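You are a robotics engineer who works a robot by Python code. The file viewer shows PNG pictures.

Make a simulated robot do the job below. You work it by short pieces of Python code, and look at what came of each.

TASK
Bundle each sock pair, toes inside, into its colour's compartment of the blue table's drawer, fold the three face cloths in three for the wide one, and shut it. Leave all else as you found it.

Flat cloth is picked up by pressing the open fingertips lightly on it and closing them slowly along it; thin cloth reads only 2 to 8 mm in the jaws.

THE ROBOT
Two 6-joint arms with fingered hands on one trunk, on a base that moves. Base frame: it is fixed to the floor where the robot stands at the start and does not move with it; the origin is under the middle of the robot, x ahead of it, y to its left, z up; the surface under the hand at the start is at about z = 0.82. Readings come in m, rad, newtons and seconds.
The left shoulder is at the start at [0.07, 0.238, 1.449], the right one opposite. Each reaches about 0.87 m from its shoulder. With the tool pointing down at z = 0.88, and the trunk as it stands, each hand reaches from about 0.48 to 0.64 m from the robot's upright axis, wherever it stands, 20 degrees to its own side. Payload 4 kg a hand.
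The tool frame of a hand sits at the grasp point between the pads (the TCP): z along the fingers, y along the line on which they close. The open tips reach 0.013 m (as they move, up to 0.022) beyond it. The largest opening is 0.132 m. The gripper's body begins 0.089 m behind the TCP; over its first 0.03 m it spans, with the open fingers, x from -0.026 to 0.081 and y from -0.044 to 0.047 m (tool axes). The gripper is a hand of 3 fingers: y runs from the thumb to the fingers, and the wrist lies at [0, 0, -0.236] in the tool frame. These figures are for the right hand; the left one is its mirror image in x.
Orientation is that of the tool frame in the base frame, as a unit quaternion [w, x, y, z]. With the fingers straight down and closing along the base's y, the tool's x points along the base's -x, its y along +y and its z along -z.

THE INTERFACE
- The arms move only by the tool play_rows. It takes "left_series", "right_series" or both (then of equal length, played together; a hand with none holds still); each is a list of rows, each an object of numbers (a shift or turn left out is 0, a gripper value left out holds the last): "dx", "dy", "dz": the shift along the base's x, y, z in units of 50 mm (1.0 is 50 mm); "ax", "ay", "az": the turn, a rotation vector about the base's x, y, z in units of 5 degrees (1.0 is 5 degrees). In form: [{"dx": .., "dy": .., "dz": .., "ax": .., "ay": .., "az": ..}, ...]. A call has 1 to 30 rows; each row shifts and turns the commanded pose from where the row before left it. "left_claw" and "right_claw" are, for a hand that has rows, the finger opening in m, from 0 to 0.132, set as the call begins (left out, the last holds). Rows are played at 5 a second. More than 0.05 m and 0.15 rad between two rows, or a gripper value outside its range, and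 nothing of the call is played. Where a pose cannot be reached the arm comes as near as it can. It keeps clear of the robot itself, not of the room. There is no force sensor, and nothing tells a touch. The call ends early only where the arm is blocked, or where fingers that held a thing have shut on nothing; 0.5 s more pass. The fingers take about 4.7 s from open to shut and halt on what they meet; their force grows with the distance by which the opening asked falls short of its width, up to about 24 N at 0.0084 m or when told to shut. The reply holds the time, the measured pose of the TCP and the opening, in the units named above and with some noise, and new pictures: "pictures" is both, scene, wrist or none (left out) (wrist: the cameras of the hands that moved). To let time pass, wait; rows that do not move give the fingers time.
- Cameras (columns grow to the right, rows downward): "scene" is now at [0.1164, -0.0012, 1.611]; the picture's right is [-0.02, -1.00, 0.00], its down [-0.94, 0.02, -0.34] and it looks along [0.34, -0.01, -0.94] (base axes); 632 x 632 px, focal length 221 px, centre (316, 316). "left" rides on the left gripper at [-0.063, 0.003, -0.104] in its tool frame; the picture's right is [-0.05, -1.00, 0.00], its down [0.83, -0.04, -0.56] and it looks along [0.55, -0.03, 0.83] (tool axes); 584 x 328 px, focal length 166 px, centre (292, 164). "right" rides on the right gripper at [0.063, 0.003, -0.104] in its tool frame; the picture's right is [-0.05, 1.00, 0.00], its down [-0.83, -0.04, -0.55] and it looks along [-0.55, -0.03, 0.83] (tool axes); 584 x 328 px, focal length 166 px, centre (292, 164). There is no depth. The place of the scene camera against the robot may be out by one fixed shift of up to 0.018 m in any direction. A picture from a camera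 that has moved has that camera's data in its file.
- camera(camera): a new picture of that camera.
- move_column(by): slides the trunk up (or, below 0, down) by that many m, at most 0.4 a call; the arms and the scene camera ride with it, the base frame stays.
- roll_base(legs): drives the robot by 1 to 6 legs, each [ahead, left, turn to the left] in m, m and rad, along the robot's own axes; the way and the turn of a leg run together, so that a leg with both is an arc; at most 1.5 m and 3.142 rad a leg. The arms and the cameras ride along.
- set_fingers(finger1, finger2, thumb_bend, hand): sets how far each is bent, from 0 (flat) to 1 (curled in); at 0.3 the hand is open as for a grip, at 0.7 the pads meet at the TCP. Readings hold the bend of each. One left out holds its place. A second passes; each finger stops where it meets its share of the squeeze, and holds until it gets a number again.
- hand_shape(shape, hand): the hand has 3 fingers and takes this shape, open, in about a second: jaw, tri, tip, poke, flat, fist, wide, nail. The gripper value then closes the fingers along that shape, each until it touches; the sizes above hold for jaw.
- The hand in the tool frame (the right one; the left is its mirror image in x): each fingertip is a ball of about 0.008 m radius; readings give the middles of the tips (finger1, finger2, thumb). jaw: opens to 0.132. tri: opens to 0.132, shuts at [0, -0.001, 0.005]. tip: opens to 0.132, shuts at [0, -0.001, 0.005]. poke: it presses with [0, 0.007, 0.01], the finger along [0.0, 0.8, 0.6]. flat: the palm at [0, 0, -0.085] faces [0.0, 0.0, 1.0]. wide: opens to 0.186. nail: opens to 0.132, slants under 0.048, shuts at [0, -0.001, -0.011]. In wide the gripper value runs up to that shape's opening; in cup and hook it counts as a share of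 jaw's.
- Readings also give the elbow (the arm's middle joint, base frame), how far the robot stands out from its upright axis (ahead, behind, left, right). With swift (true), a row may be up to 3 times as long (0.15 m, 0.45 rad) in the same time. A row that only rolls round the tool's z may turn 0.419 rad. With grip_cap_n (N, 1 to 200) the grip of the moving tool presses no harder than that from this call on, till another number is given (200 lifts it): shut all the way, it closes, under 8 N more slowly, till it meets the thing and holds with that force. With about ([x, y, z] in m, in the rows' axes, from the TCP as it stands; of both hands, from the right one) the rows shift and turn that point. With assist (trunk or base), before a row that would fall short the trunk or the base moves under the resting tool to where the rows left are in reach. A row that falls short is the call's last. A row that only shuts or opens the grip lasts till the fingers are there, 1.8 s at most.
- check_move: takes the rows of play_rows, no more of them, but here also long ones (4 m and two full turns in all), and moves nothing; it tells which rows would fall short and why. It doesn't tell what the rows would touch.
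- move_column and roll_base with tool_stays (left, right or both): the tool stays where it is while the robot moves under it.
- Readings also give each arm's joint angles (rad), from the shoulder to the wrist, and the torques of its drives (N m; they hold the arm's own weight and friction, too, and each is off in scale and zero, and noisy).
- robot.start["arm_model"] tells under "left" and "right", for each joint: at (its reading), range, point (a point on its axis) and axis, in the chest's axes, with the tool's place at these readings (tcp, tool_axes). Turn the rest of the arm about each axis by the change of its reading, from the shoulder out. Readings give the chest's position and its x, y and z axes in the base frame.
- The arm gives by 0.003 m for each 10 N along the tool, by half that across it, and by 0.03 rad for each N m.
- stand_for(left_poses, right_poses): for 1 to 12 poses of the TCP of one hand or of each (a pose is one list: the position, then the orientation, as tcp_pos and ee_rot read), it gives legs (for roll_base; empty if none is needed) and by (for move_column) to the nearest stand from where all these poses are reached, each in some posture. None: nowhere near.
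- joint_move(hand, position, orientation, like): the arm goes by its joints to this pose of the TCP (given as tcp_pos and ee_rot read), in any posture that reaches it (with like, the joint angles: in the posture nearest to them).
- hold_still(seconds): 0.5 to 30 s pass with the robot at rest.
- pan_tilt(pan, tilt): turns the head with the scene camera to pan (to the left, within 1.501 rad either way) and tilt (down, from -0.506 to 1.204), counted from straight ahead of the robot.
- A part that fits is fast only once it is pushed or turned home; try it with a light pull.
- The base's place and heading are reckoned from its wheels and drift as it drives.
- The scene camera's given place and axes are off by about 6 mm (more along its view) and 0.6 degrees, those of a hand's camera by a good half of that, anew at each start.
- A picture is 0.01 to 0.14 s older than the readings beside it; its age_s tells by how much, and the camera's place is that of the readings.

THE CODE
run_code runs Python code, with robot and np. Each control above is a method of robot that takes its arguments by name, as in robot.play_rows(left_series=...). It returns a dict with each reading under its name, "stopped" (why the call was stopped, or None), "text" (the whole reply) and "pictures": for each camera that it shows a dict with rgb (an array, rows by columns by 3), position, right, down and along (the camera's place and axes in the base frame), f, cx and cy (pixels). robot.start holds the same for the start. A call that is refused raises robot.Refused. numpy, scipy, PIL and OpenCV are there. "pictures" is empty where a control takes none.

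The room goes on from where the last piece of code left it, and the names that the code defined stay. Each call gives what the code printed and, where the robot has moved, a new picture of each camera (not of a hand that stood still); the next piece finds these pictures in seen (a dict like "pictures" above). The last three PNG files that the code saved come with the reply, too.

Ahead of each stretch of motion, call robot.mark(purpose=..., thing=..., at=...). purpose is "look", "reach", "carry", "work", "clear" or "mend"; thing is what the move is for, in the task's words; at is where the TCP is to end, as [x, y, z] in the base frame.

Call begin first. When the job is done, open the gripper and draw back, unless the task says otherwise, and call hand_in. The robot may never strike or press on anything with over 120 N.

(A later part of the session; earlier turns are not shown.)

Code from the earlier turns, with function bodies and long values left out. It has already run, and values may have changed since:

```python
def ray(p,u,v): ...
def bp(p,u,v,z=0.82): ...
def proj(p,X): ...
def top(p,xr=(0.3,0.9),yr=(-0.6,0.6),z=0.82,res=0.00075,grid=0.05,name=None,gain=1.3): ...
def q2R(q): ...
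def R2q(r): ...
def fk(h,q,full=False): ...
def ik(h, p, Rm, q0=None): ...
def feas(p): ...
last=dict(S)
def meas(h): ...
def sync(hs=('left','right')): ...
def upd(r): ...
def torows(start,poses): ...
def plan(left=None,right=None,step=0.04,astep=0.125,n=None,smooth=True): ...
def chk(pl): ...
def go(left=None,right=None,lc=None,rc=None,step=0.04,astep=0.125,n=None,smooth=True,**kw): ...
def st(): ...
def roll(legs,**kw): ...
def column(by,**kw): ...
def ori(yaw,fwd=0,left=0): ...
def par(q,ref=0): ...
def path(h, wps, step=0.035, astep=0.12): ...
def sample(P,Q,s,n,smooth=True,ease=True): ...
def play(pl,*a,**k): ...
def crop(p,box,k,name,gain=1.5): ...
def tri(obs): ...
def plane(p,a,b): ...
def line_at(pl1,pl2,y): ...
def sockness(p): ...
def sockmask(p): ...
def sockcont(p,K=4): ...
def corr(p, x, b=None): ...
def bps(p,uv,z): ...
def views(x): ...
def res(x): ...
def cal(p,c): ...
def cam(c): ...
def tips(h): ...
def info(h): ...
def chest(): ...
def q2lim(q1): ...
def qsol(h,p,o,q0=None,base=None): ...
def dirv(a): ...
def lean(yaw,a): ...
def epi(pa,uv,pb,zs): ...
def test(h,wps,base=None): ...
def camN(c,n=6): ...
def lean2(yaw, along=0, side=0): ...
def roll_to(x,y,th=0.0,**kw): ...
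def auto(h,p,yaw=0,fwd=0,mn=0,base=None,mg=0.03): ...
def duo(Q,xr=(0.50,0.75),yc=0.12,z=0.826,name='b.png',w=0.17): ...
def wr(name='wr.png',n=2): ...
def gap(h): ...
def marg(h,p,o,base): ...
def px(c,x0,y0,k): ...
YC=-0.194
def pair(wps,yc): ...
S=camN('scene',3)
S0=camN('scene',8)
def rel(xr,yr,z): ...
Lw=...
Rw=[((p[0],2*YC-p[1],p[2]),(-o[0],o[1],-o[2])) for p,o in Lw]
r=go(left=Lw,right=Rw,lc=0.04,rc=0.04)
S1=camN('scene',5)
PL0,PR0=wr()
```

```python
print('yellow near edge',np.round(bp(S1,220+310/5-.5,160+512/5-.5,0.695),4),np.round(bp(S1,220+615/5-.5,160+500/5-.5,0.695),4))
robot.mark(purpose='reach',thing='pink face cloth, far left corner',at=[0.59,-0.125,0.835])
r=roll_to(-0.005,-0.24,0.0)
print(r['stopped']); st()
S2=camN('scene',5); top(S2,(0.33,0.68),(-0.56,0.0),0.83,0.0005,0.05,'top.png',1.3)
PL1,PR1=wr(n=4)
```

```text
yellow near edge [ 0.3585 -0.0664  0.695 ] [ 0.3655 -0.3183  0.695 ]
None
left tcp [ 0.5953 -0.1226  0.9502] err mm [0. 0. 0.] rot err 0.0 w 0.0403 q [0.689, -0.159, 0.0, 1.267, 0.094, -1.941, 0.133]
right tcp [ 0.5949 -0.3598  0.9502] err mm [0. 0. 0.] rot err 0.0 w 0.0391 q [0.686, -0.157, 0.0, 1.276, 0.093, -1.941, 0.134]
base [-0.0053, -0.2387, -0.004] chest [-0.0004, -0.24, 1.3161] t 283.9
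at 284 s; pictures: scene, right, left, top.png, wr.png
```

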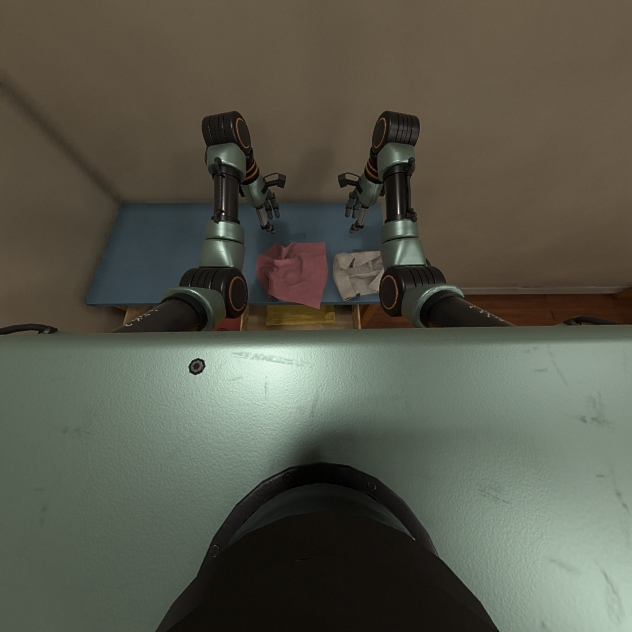

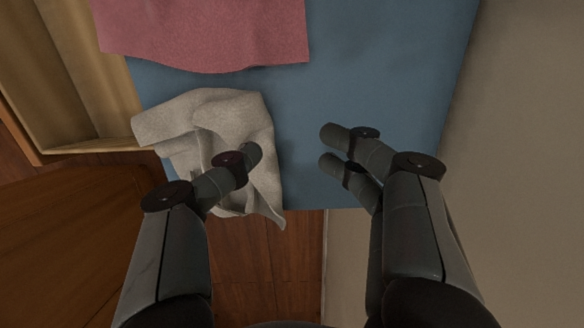

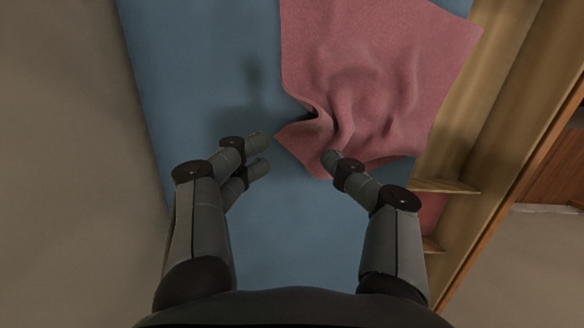

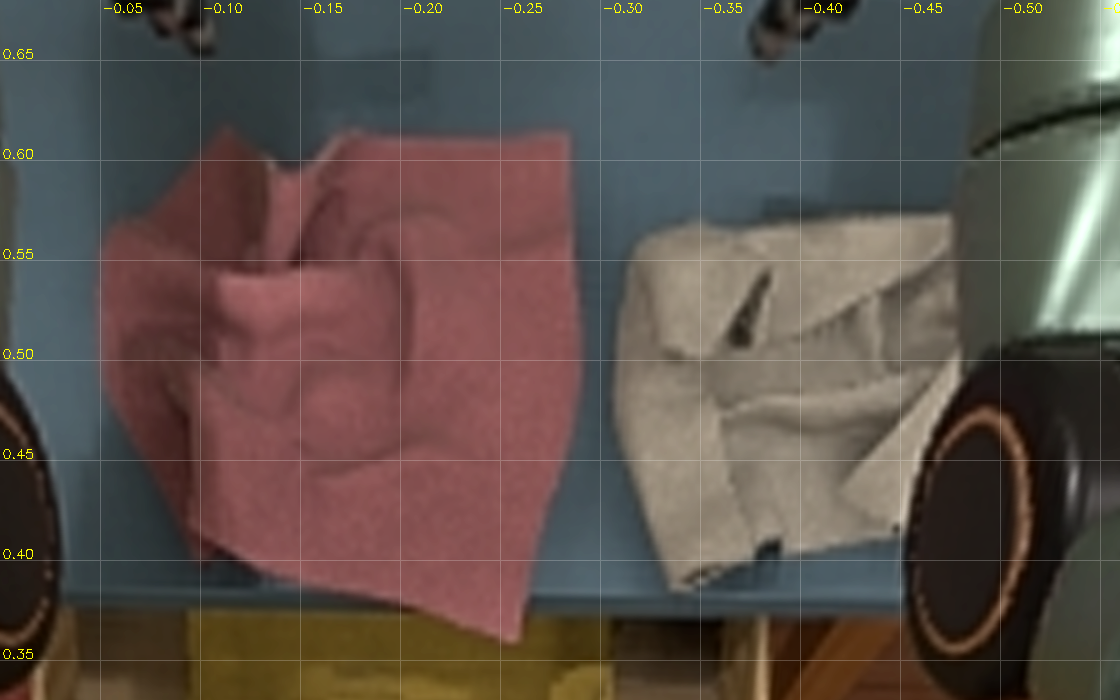

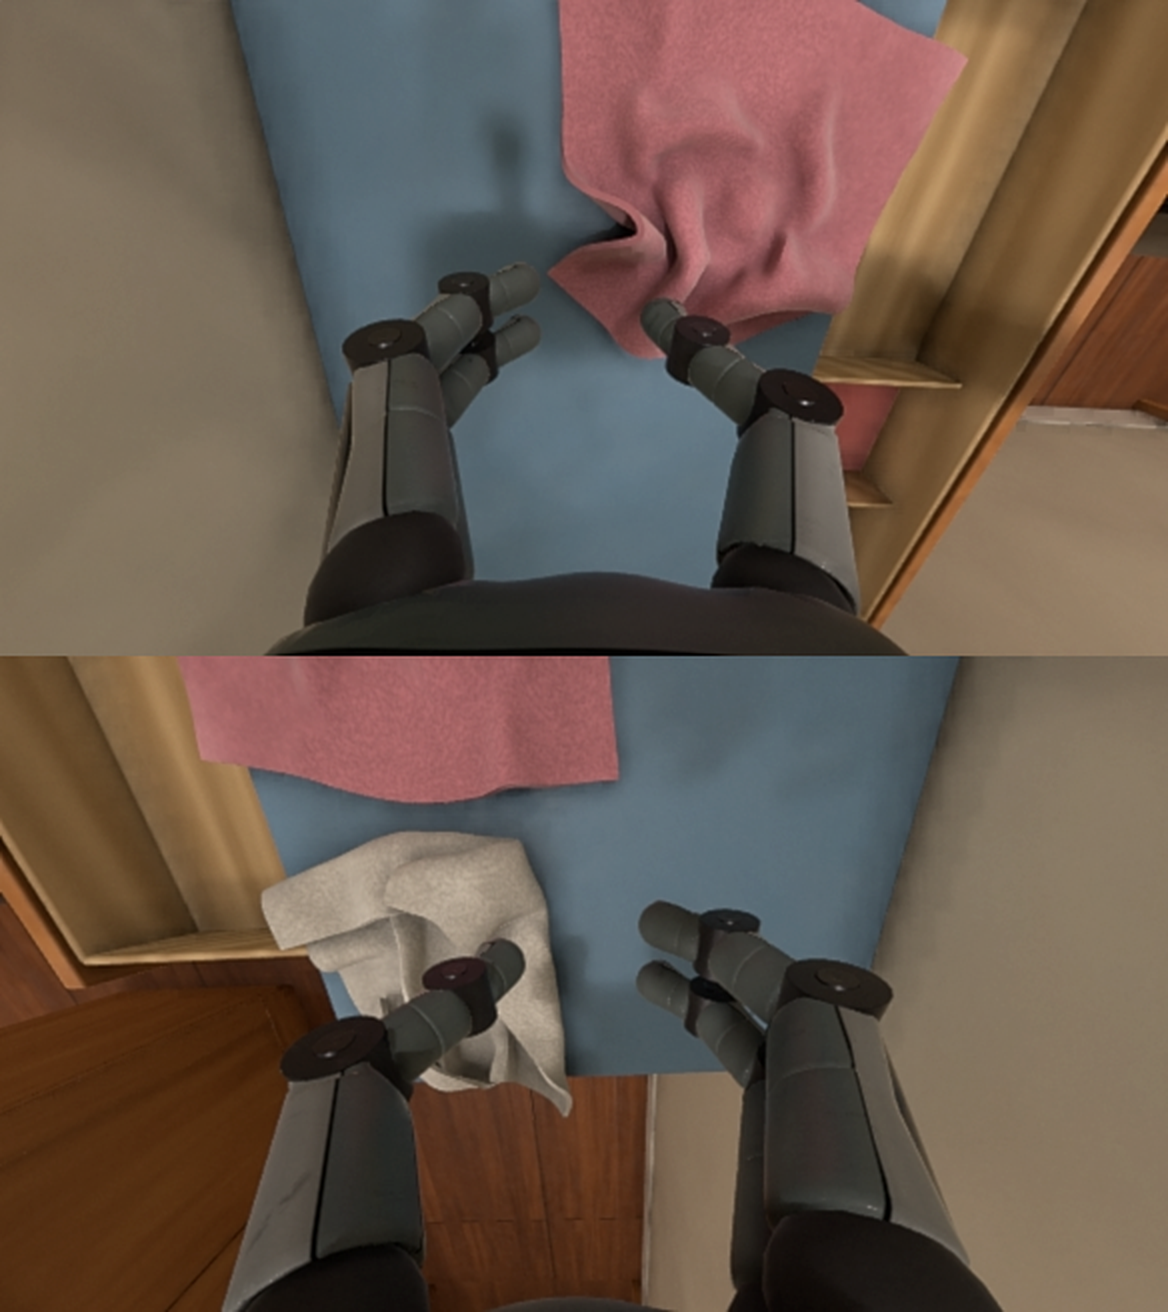

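```python
crop(PL1,(255,70,375,190),8,'a.png',1.4)
crop(PL0,(30,10,150,150),7,'b.png',1.3)
top(PL1,(0.48,0.68),(-0.22,-0.02),0.826,0.00022,0.02,'top.png',1.4)
```

```text
at 284 s; pictures: a.png, b.png, top.png
```

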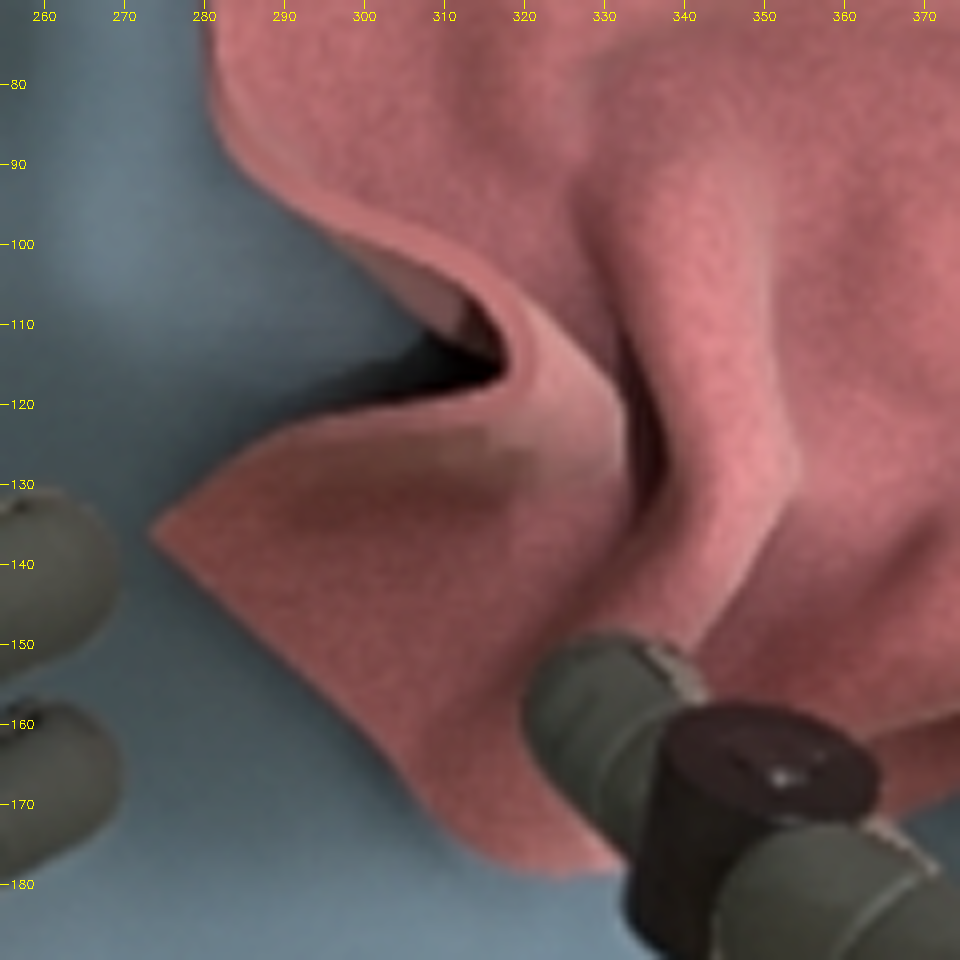

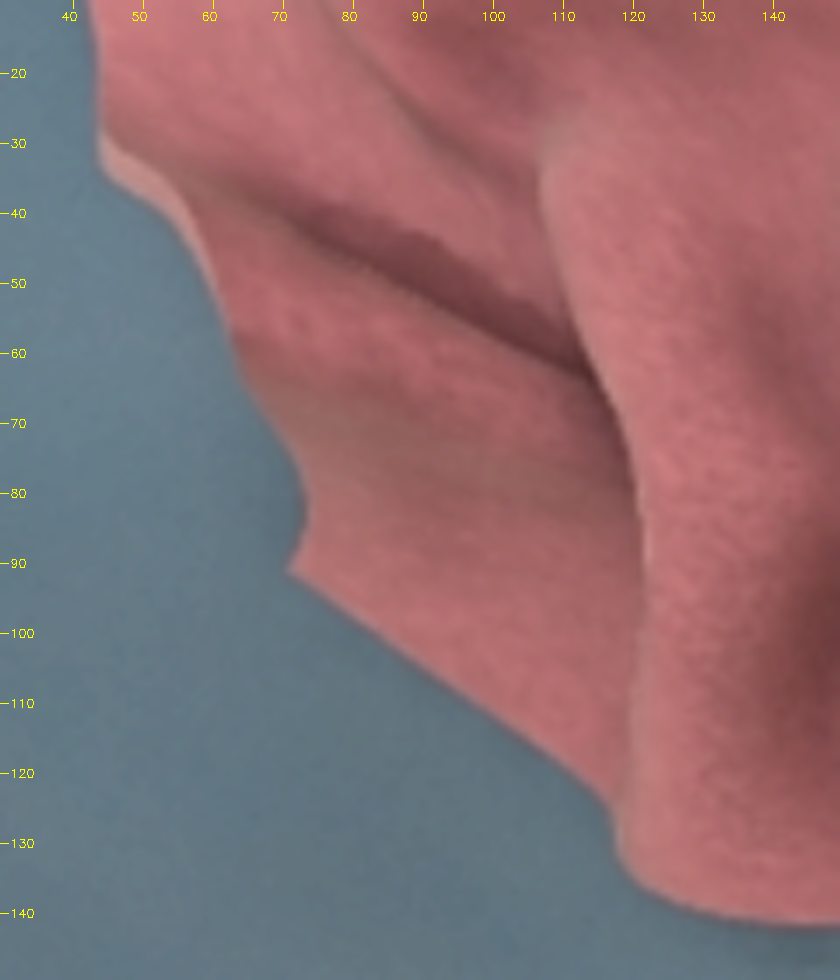

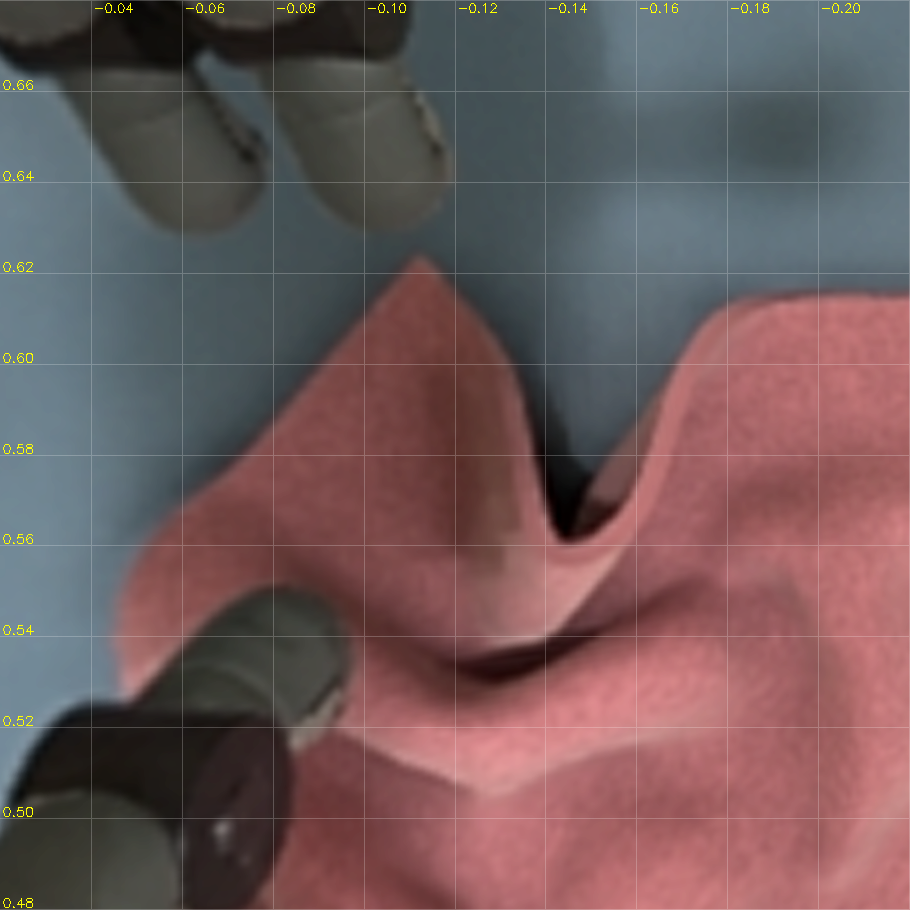

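```python
print('corner',tri([(PL1,273.0,135.7),(PL0,70.3,90.6)]))
print('arch top',tri([(PL1,319,112),(PL0,44.5,33)]), tri([(PL1,319,117),(PL0,57,44)]))
print('edge bend',tri([(PL1,289,123.5),(PL0,72.5,79)]))
print('left edge',tri([(PL1,303,163),(PL0,113,121)]))
print('FR',np.round(bp(PR1,618/2-.5,(779-656)/2-.5,0.825),4),tri([(PR1,618/2-.5,(779-656)/2-.5),(PR0,1049/2-.5,(833-656)/2-.5)]))
for z in [0.83,0.84,0.85,0.86,0.87]: print(z,np.round(bp(PL1,319,114,z),3), np.round(proj(PL0,bp(PL1,319,114,z)),1), np.round(proj(S0,bp(PL1,319,114,z)),1))
```

```text
corner (array([ 0.624 , -0.1128,  0.8275]), [[-0.1, 0.2], [0.0, -0.6]])
arch top (array([ 0.5682, -0.1558,  0.8783]), [[0.8, -2.5], [1.6, 8.3]]) (array([ 0.5668, -0.1496,  0.873 ]), [[0.6, -2.2], [1.0, 6.5]])
edge bend (array([ 0.6016, -0.131 ,  0.8384]), [[-0.3, 1.8], [-0.4, -4.7]])
left edge (array([ 0.5772, -0.0752,  0.8332]), [[0.1, -0.4], [-0.1, 0.8]])
FR [ 0.617  -0.2807  0.825 ] (array([ 0.6166, -0.281 ,  0.8307]), [[0.1, -0.7], [-1.2, 1.4]])
0.83 [ 0.56  -0.147  0.83 ] [109.7  62.5] [299.2 196.9]
0.84 [ 0.562 -0.148  0.84 ] [99.4 59.9] [299.2 194.3]
0.85 [ 0.564 -0.149  0.85 ] [88.  57.1] [299.2 191.7]
0.86 [ 0.565 -0.15   0.86 ] [75.4 54. ] [299.3 189. ]
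0.87 [ 0.567 -0.15   0.87 ] [61.3 50.5] [299.3 186.3]
at 284 s; pictures: none, as the robot has not moved
```

```python
pFL=np.array([0.581,-0.1045,0.8345])
oFL=(-32,0,-2)
print(marg('left',pFL,oFL,None))
r=go(left=[(pFL+[0.002,-0.002,0.04],(-30,0,-4)),(pFL,oFL)],step=0.022)
print(r['stopped']); st(); print(np.round(tips('left'),4))
PL=camN('left',3); crop(PL,(200,60,400,230),5,'a.png',1.4)
```

```text
(0.056, 1.07, -1.66, 0.0)
None
left tcp [ 0.5811 -0.1047  0.8363] err mm [ 0.1 -0.2  1.8] rot err 0.003 w 0.0407 q [0.581, -0.19, 0.0, 1.091, -0.124, -1.672, -0.463]
right tcp [ 0.5943 -0.3597  0.9503] err mm [-0.6  0.1  0.1] rot err 0.001 w 0.0391 q [0.686, -0.157, 0.0, 1.272, 0.093, -1.939, 0.134]
base [-0.0053, -0.2387, -0.004] chest [-0.0014, -0.2401, 1.3162] t 286.0
[[ 0.5982 -0.1304  0.832 ]
 [ 0.6111 -0.1091  0.8317]
 [ 0.5563 -0.0892  0.8322]]
at 286 s; pictures: scene, left, a.png
```

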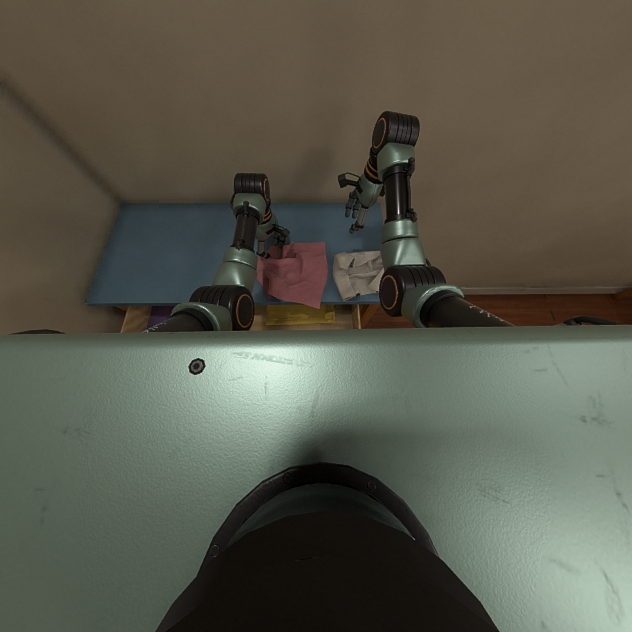

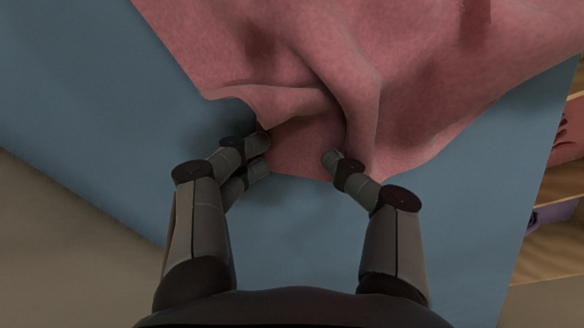

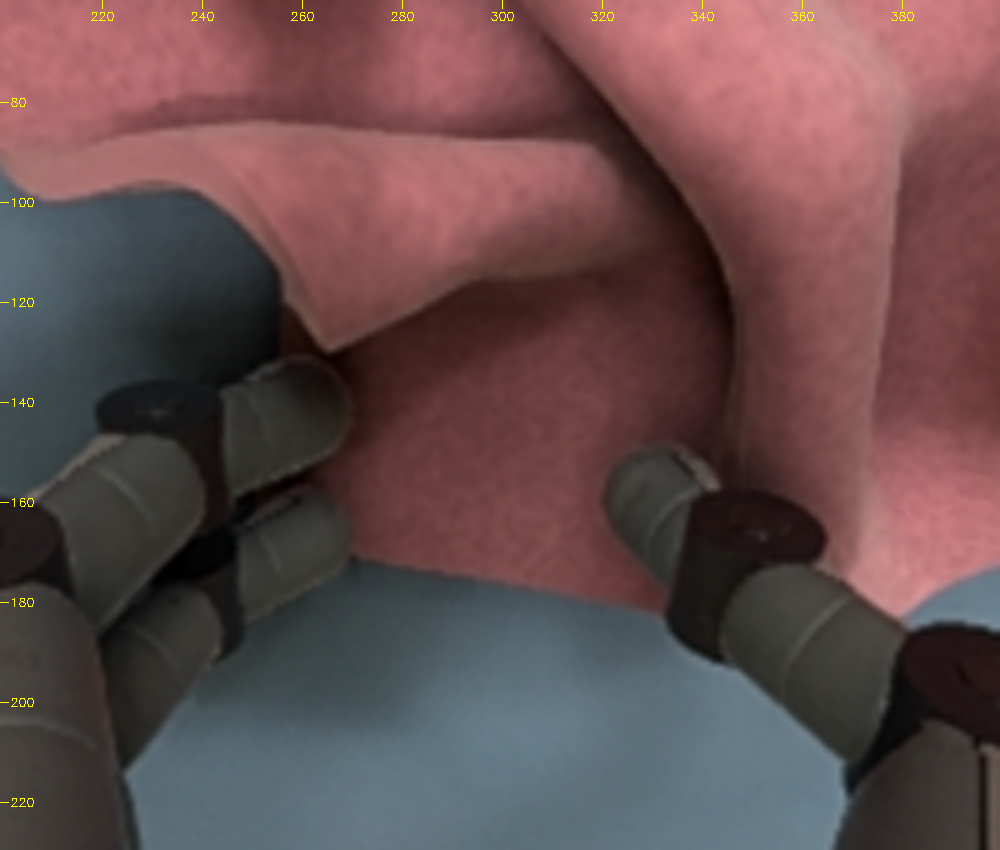

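```python
d=np.array([np.cos(np.radians(-32)),np.sin(np.radians(-32)),0])
p2=pFL-0.010*d
r=go(left=[(p2,oFL)],lc=0,n=8,smooth=False)
print(r['stopped'],gap('left'))
robot.mark(purpose='carry',thing='pink face cloth, far left corner: lift and draw the far edge straight',at=[0.59,-0.05,0.87])
r=go(left=[(p2+[0,0,0.015],(-28,0,-4)),((0.586,-0.102,0.872),(-5,0,-10))],step=0.02)
print(r['stopped'],gap('left')); st()
PL,PR=wr()
S=camN('scene',4); top(S,(0.33,0.68),(-0.56,0.0),0.83,0.0005,0.05,'top.png',1.3)
```

```text
None [-0.0031  0.0012]
None [0.001  0.0021]
left tcp [ 0.586  -0.1019  0.8719] err mm [ 0.   0.1 -0.1] rot err 0.003 w 0.0 q [0.597, -0.124, 0.0, 1.182, 0.073, -1.768, 0.0]
right tcp [ 0.5947 -0.3596  0.9501] err mm [-0.2  0.2 -0.1] rot err 0.0 w 0.0391 q [0.686, -0.157, 0.0, 1.274, 0.093, -1.941, 0.134]
base [-0.0053, -0.2387, -0.004] chest [-0.0007, -0.2399, 1.3162] t 292.2
at 292 s; pictures: scene, left, wr.png, top.png
```

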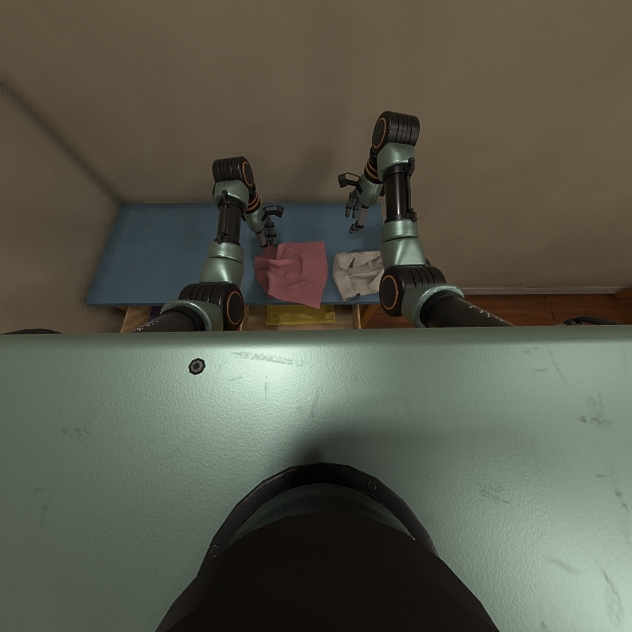

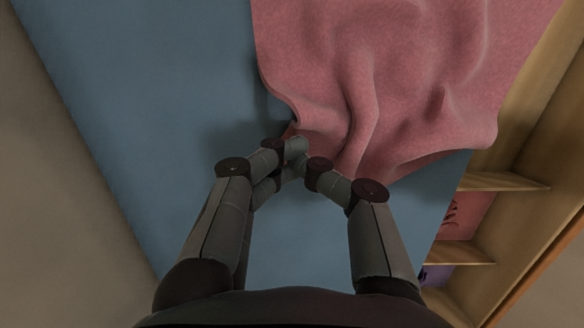

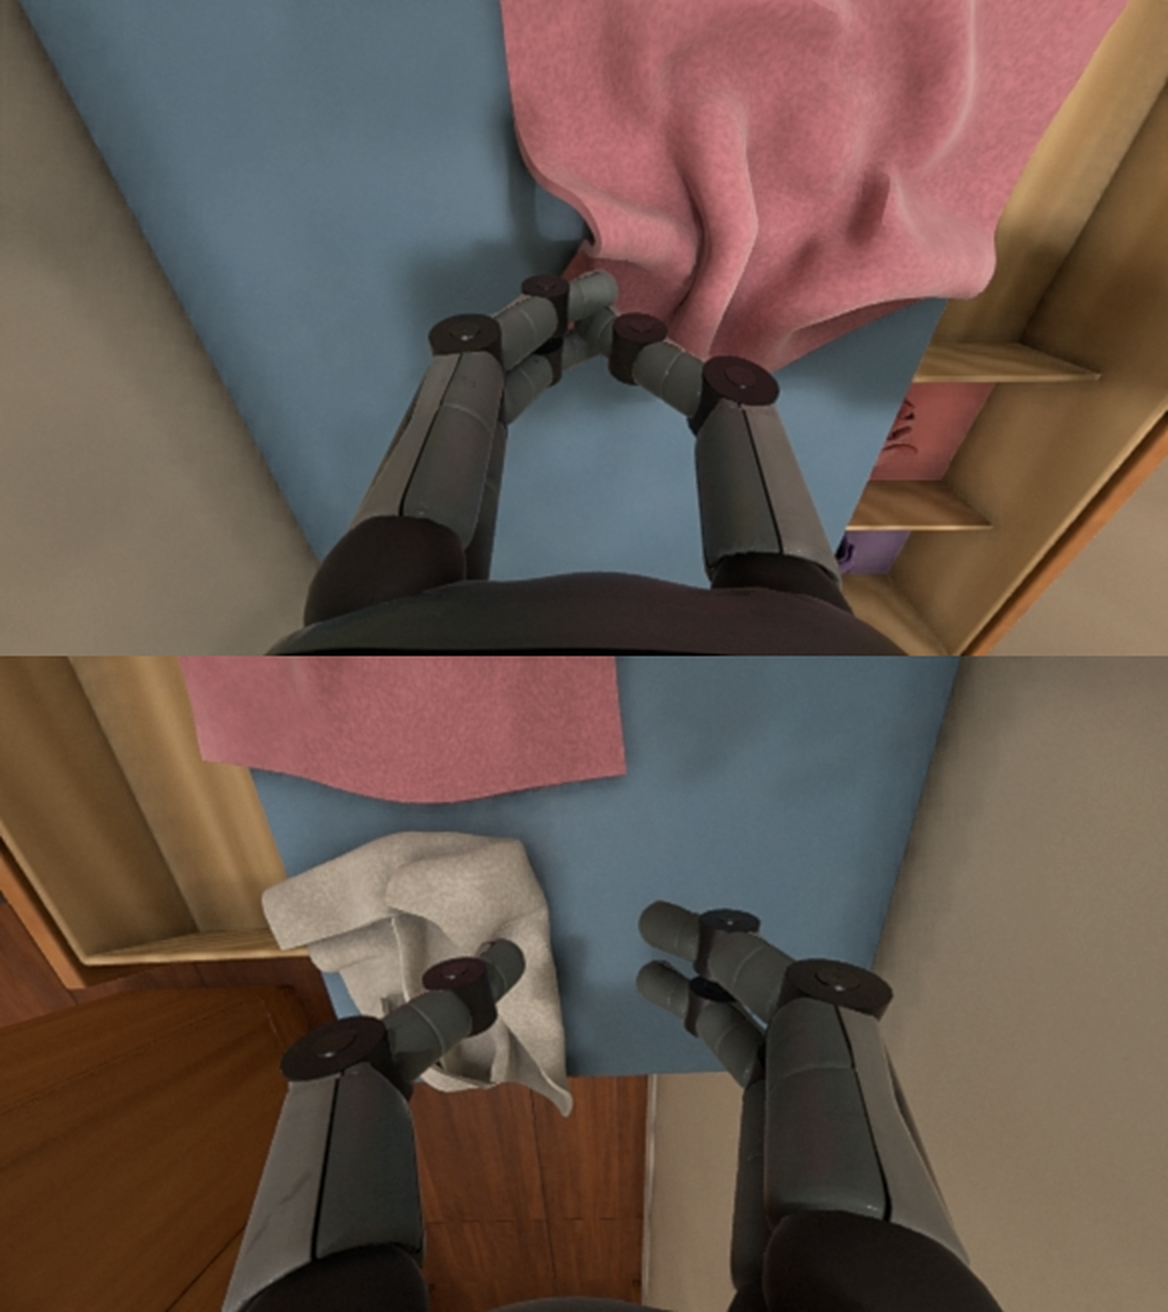

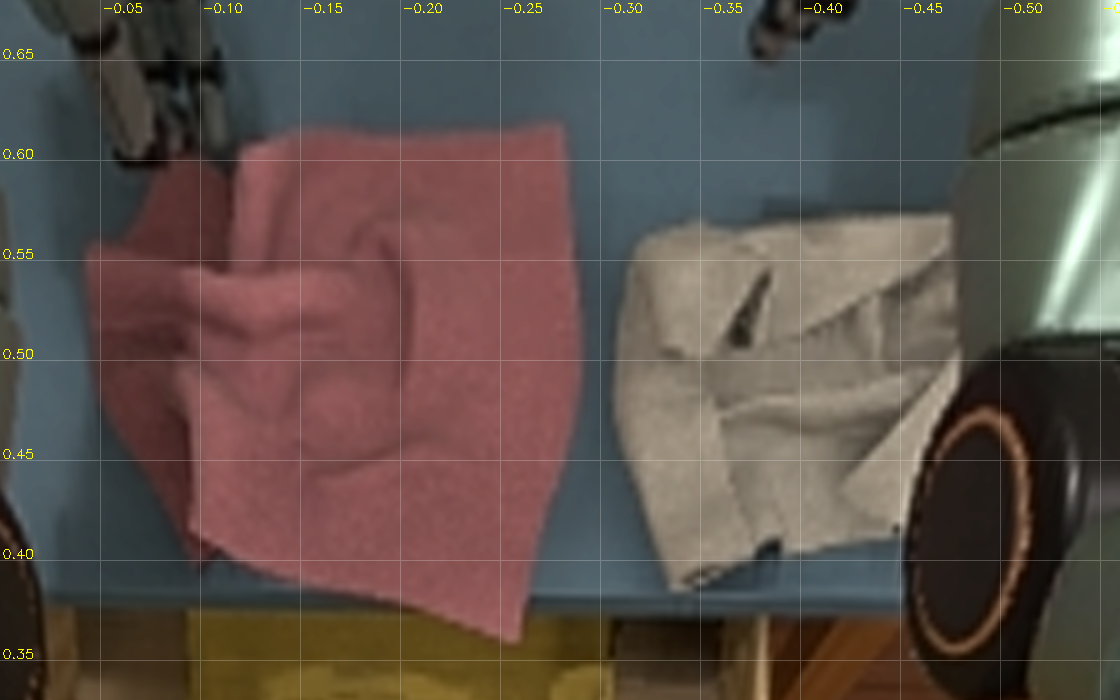

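```python
robot.mark(purpose='mend',thing='pink face cloth, far left corner: pinch again',at=[0.58,-0.09,0.833])
r=go(left=[((0.582,-0.095,0.868),(-15,0,-5))],lc=0.042,n=7,smooth=False)
print(r['stopped']); st()
PL2=camN('left',4); crop(PL2,(220,60,400,220),6,'a.png',1.5)
top(PL2,(0.50,0.68),(-0.20,-0.02),0.826,0.0002,0.02,'top.png',1.5)
```

```text
None
left tcp [ 0.5821 -0.0944  0.868 ] err mm [0.1 0.6 0. ] rot err 0.003 w 0.0426 q [0.583, -0.154, 0.0, 1.197, -0.042, -1.772, -0.188]
right tcp [ 0.5947 -0.3597  0.9501] err mm [-0.2  0.1 -0.1] rot err 0.0 w 0.0391 q [0.686, -0.157, 0.0, 1.274, 0.093, -1.939, 0.134]
base [-0.0053, -0.2387, -0.004] chest [-0.0008, -0.24, 1.3161] t 294.0
at 294 s; pictures: scene, left, a.png, top.png
```

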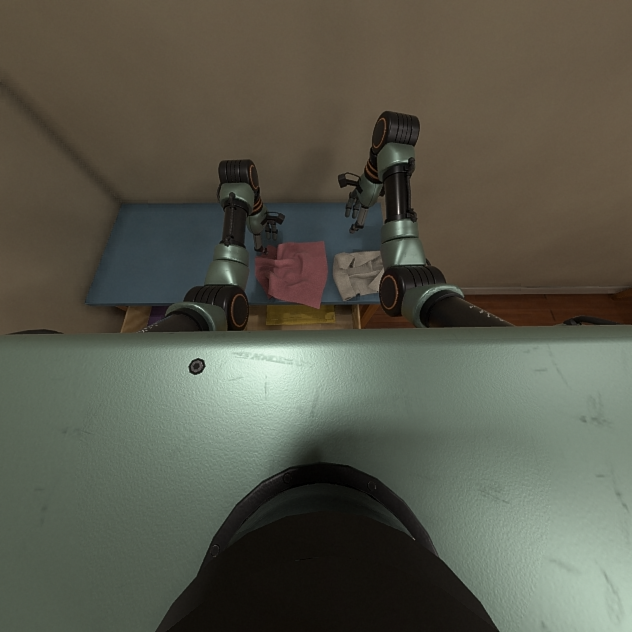

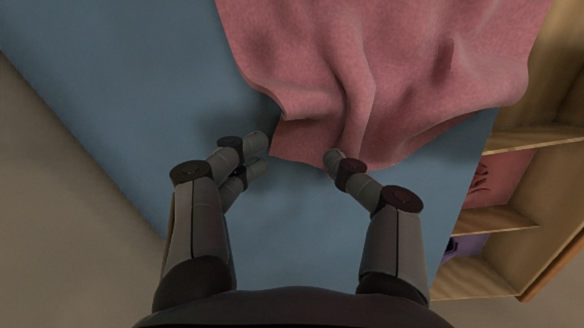

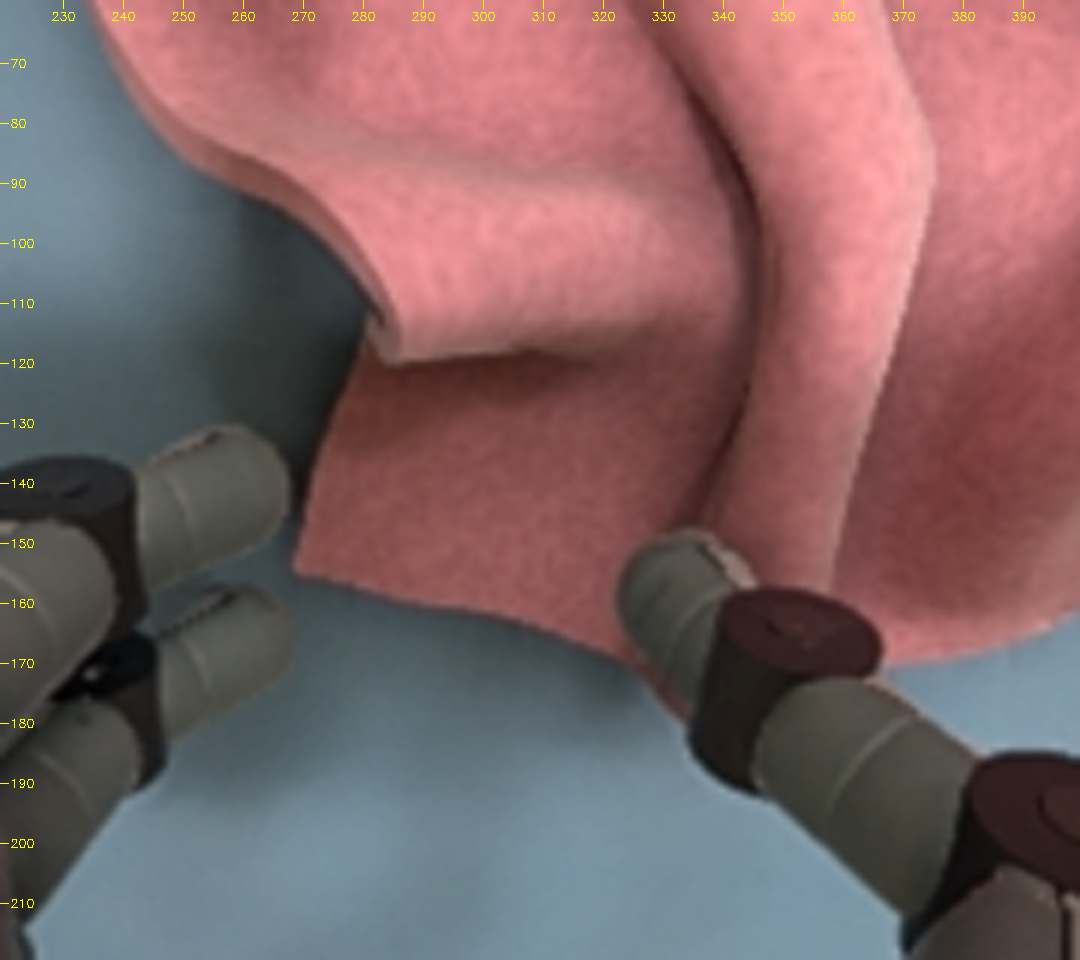

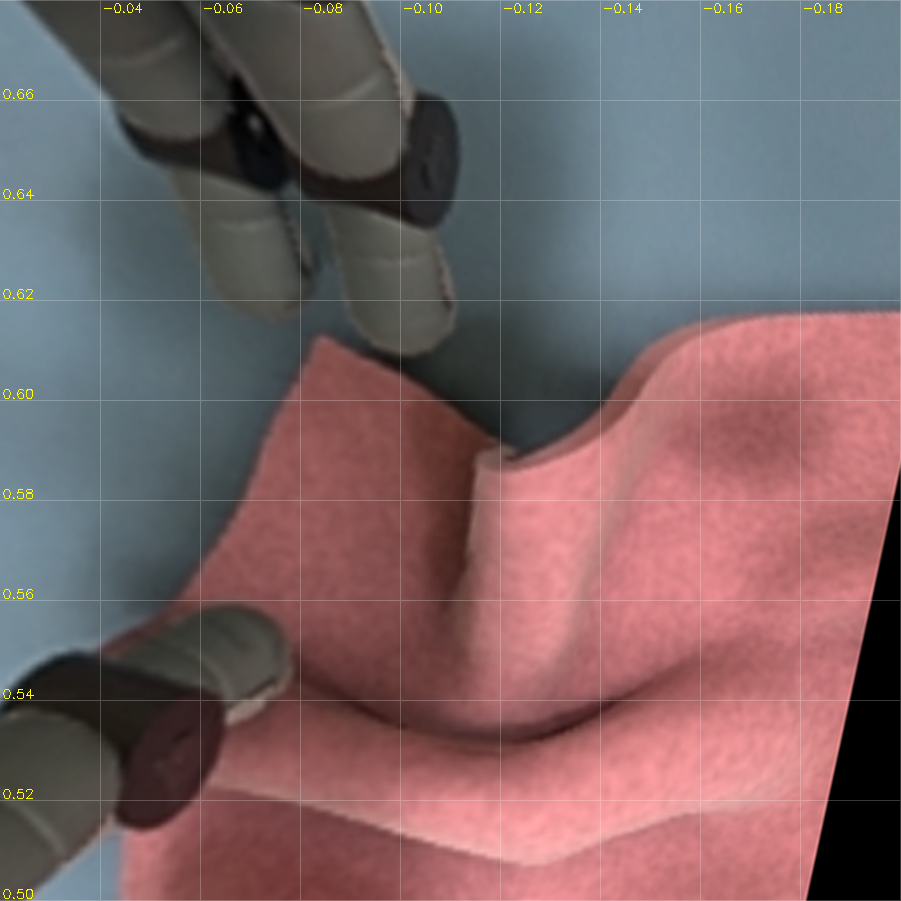

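```python
d=np.array([np.cos(np.radians(-28)),np.sin(np.radians(-28)),0])
pFL=np.array([0.5968,-0.0982,0.8325])-0.0287*d
oFL=(-28,0,0)
print(pFL,marg('left',pFL,oFL,None))
r=go(left=[(pFL+[0.002,0,0.018],(-26,0,-1)),(pFL,oFL)],step=0.012)
print(r['stopped']); st(); print(np.round(tips('left'),4))
PL=camN('left',3); crop(PL,(200,60,400,230),5,'a.png',1.4)
```

```text
[ 0.5715 -0.0847  0.8325] (0.065, 1.13, -1.68, 0.0)
None
left tcp [ 0.5721 -0.0843  0.836 ] err mm [0.6 0.4 3.5] rot err 0.009 w 0.0429 q [0.538, -0.171, 0.0, 1.162, -0.148, -1.696, -0.421]
right tcp [ 0.5938 -0.3599  0.9506] err mm [-1.1 -0.1  0.4] rot err 0.001 w 0.0391 q [0.686, -0.157, 0.0, 1.272, 0.093, -1.939, 0.134]
base [-0.0053, -0.2387, -0.004] chest [-0.0022, -0.2404, 1.3163] t 295.4
[[ 0.5922 -0.1087  0.8312]
 [ 0.6044 -0.087   0.8315]
 [ 0.5459 -0.0703  0.8319]]
at 295 s; pictures: scene, left, a.png
```

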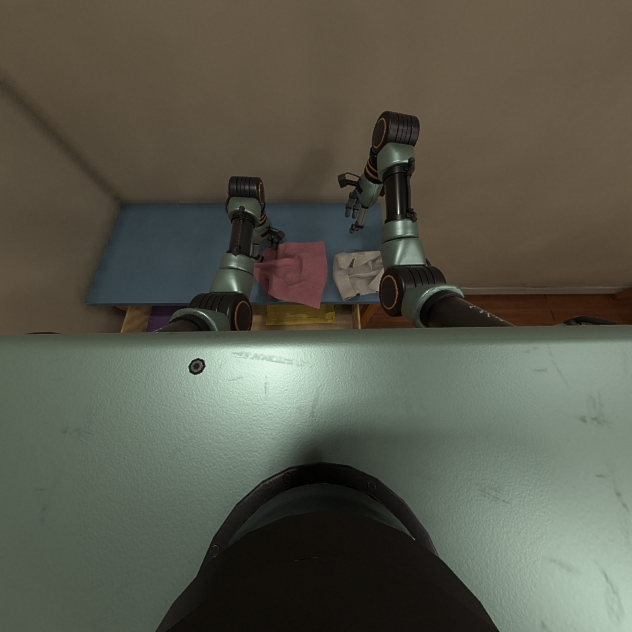

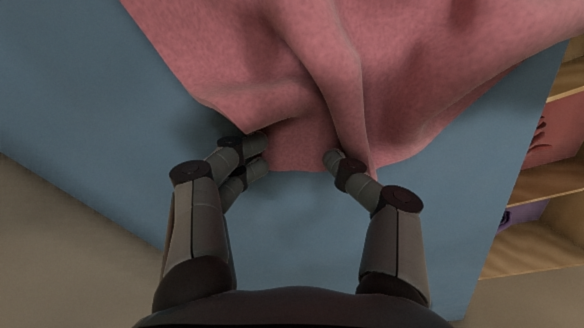

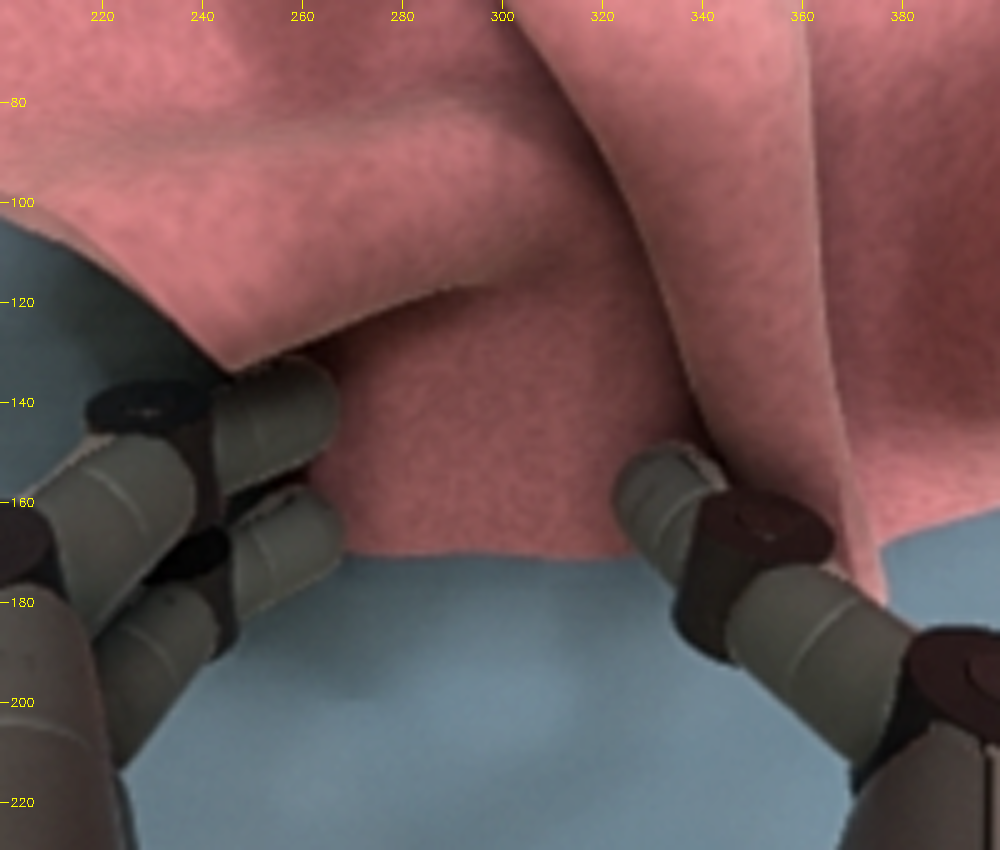

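```python
p2=pFL-0.004*d
r=go(left=[(p2,oFL)],lc=0.016,n=5,smooth=False)
print(r['stopped'],gap('left')); st(); print(np.round(tips('left'),4))
PL=camN('left',3); crop(PL,(200,60,400,230),5,'a.png',1.4)
```

```text
None [0.0224 0.0235]
left tcp [ 0.5689 -0.0832  0.8353] err mm [ 1.  -0.4  2.8] rot err 0.009 w 0.011 q [0.524, -0.171, 0.0, 1.183, -0.148, -1.703, -0.424]
right tcp [ 0.5943 -0.3599  0.9503] err mm [-0.6 -0.1  0.1] rot err 0.001 w 0.0391 q [0.686, -0.157, 0.0, 1.271, 0.093, -1.939, 0.134]
base [-0.0053, -0.2387, -0.004] chest [-0.0016, -0.2403, 1.3162] t 297.2
[[ 0.5734 -0.0991  0.8316]
 [ 0.5859 -0.078   0.8312]
 [ 0.5594 -0.0778  0.8325]]
at 297 s; pictures: scene, left, a.png
```

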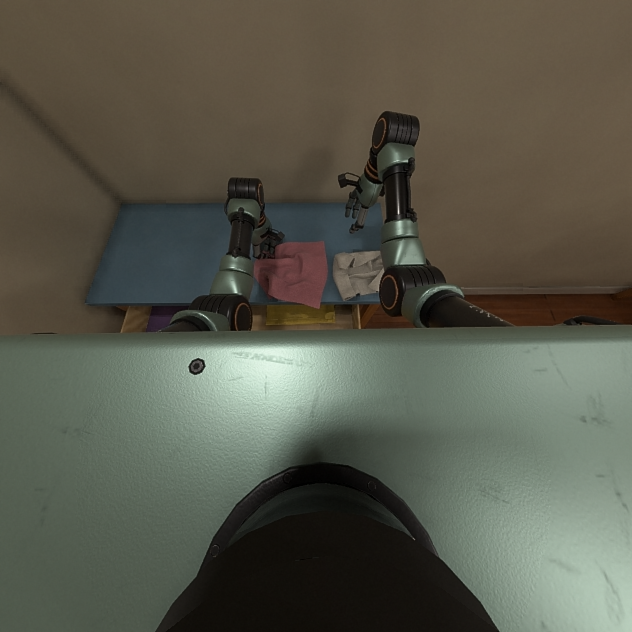

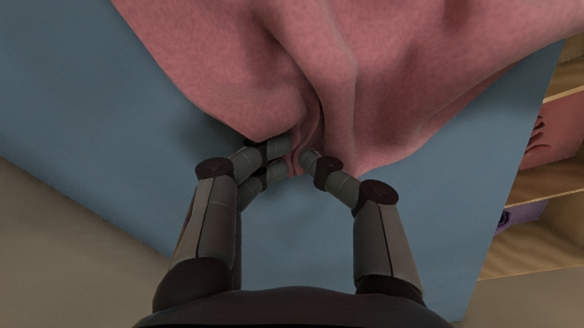

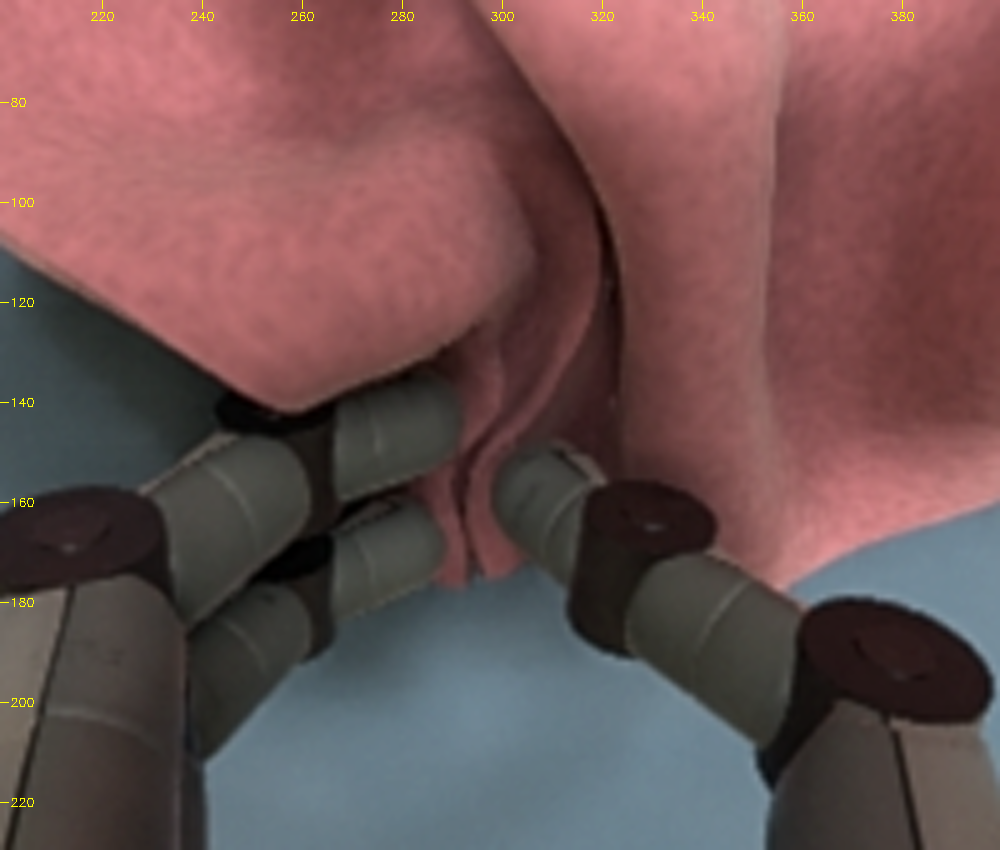

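```python
robot.mark(purpose='carry',thing='pink face cloth, far left corner: lift and draw the far edge straight',at=[0.585,-0.03,0.86])
r=go(left=[(p2+[0.001,0.002,0.012],(-26,0,-1)),((0.578,-0.066,0.858),(-12,0,-4))],step=0.012)
print(r['stopped'],gap('left')); st()
PL=camN('left',3); crop(PL,(180,30,420,230),4,'a.png',1.4)
S=camN('scene',4); top(S,(0.33,0.68),(-0.36,0.1),0.83,0.0005,0.05,'top.png',1.3)
```

```text
None [0.0333 0.0328]
left tcp [ 0.5777 -0.0649  0.8578] err mm [-0.3  1.1 -0.2] rot err 0.002 w 0.0179 q [0.557, -0.099, 0.0, 1.215, -0.012, -1.766, -0.157]
right tcp [ 0.5948 -0.3594  0.9501] err mm [-0.1  0.4 -0.1] rot err 0.0 w 0.0391 q [0.686, -0.157, 0.0, 1.274, 0.093, -1.941, 0.134]
base [-0.0054, -0.2387, -0.004] chest [-0.0006, -0.2396, 1.3161] t 298.5
at 298 s; pictures: scene, left, a.png, top.png
```

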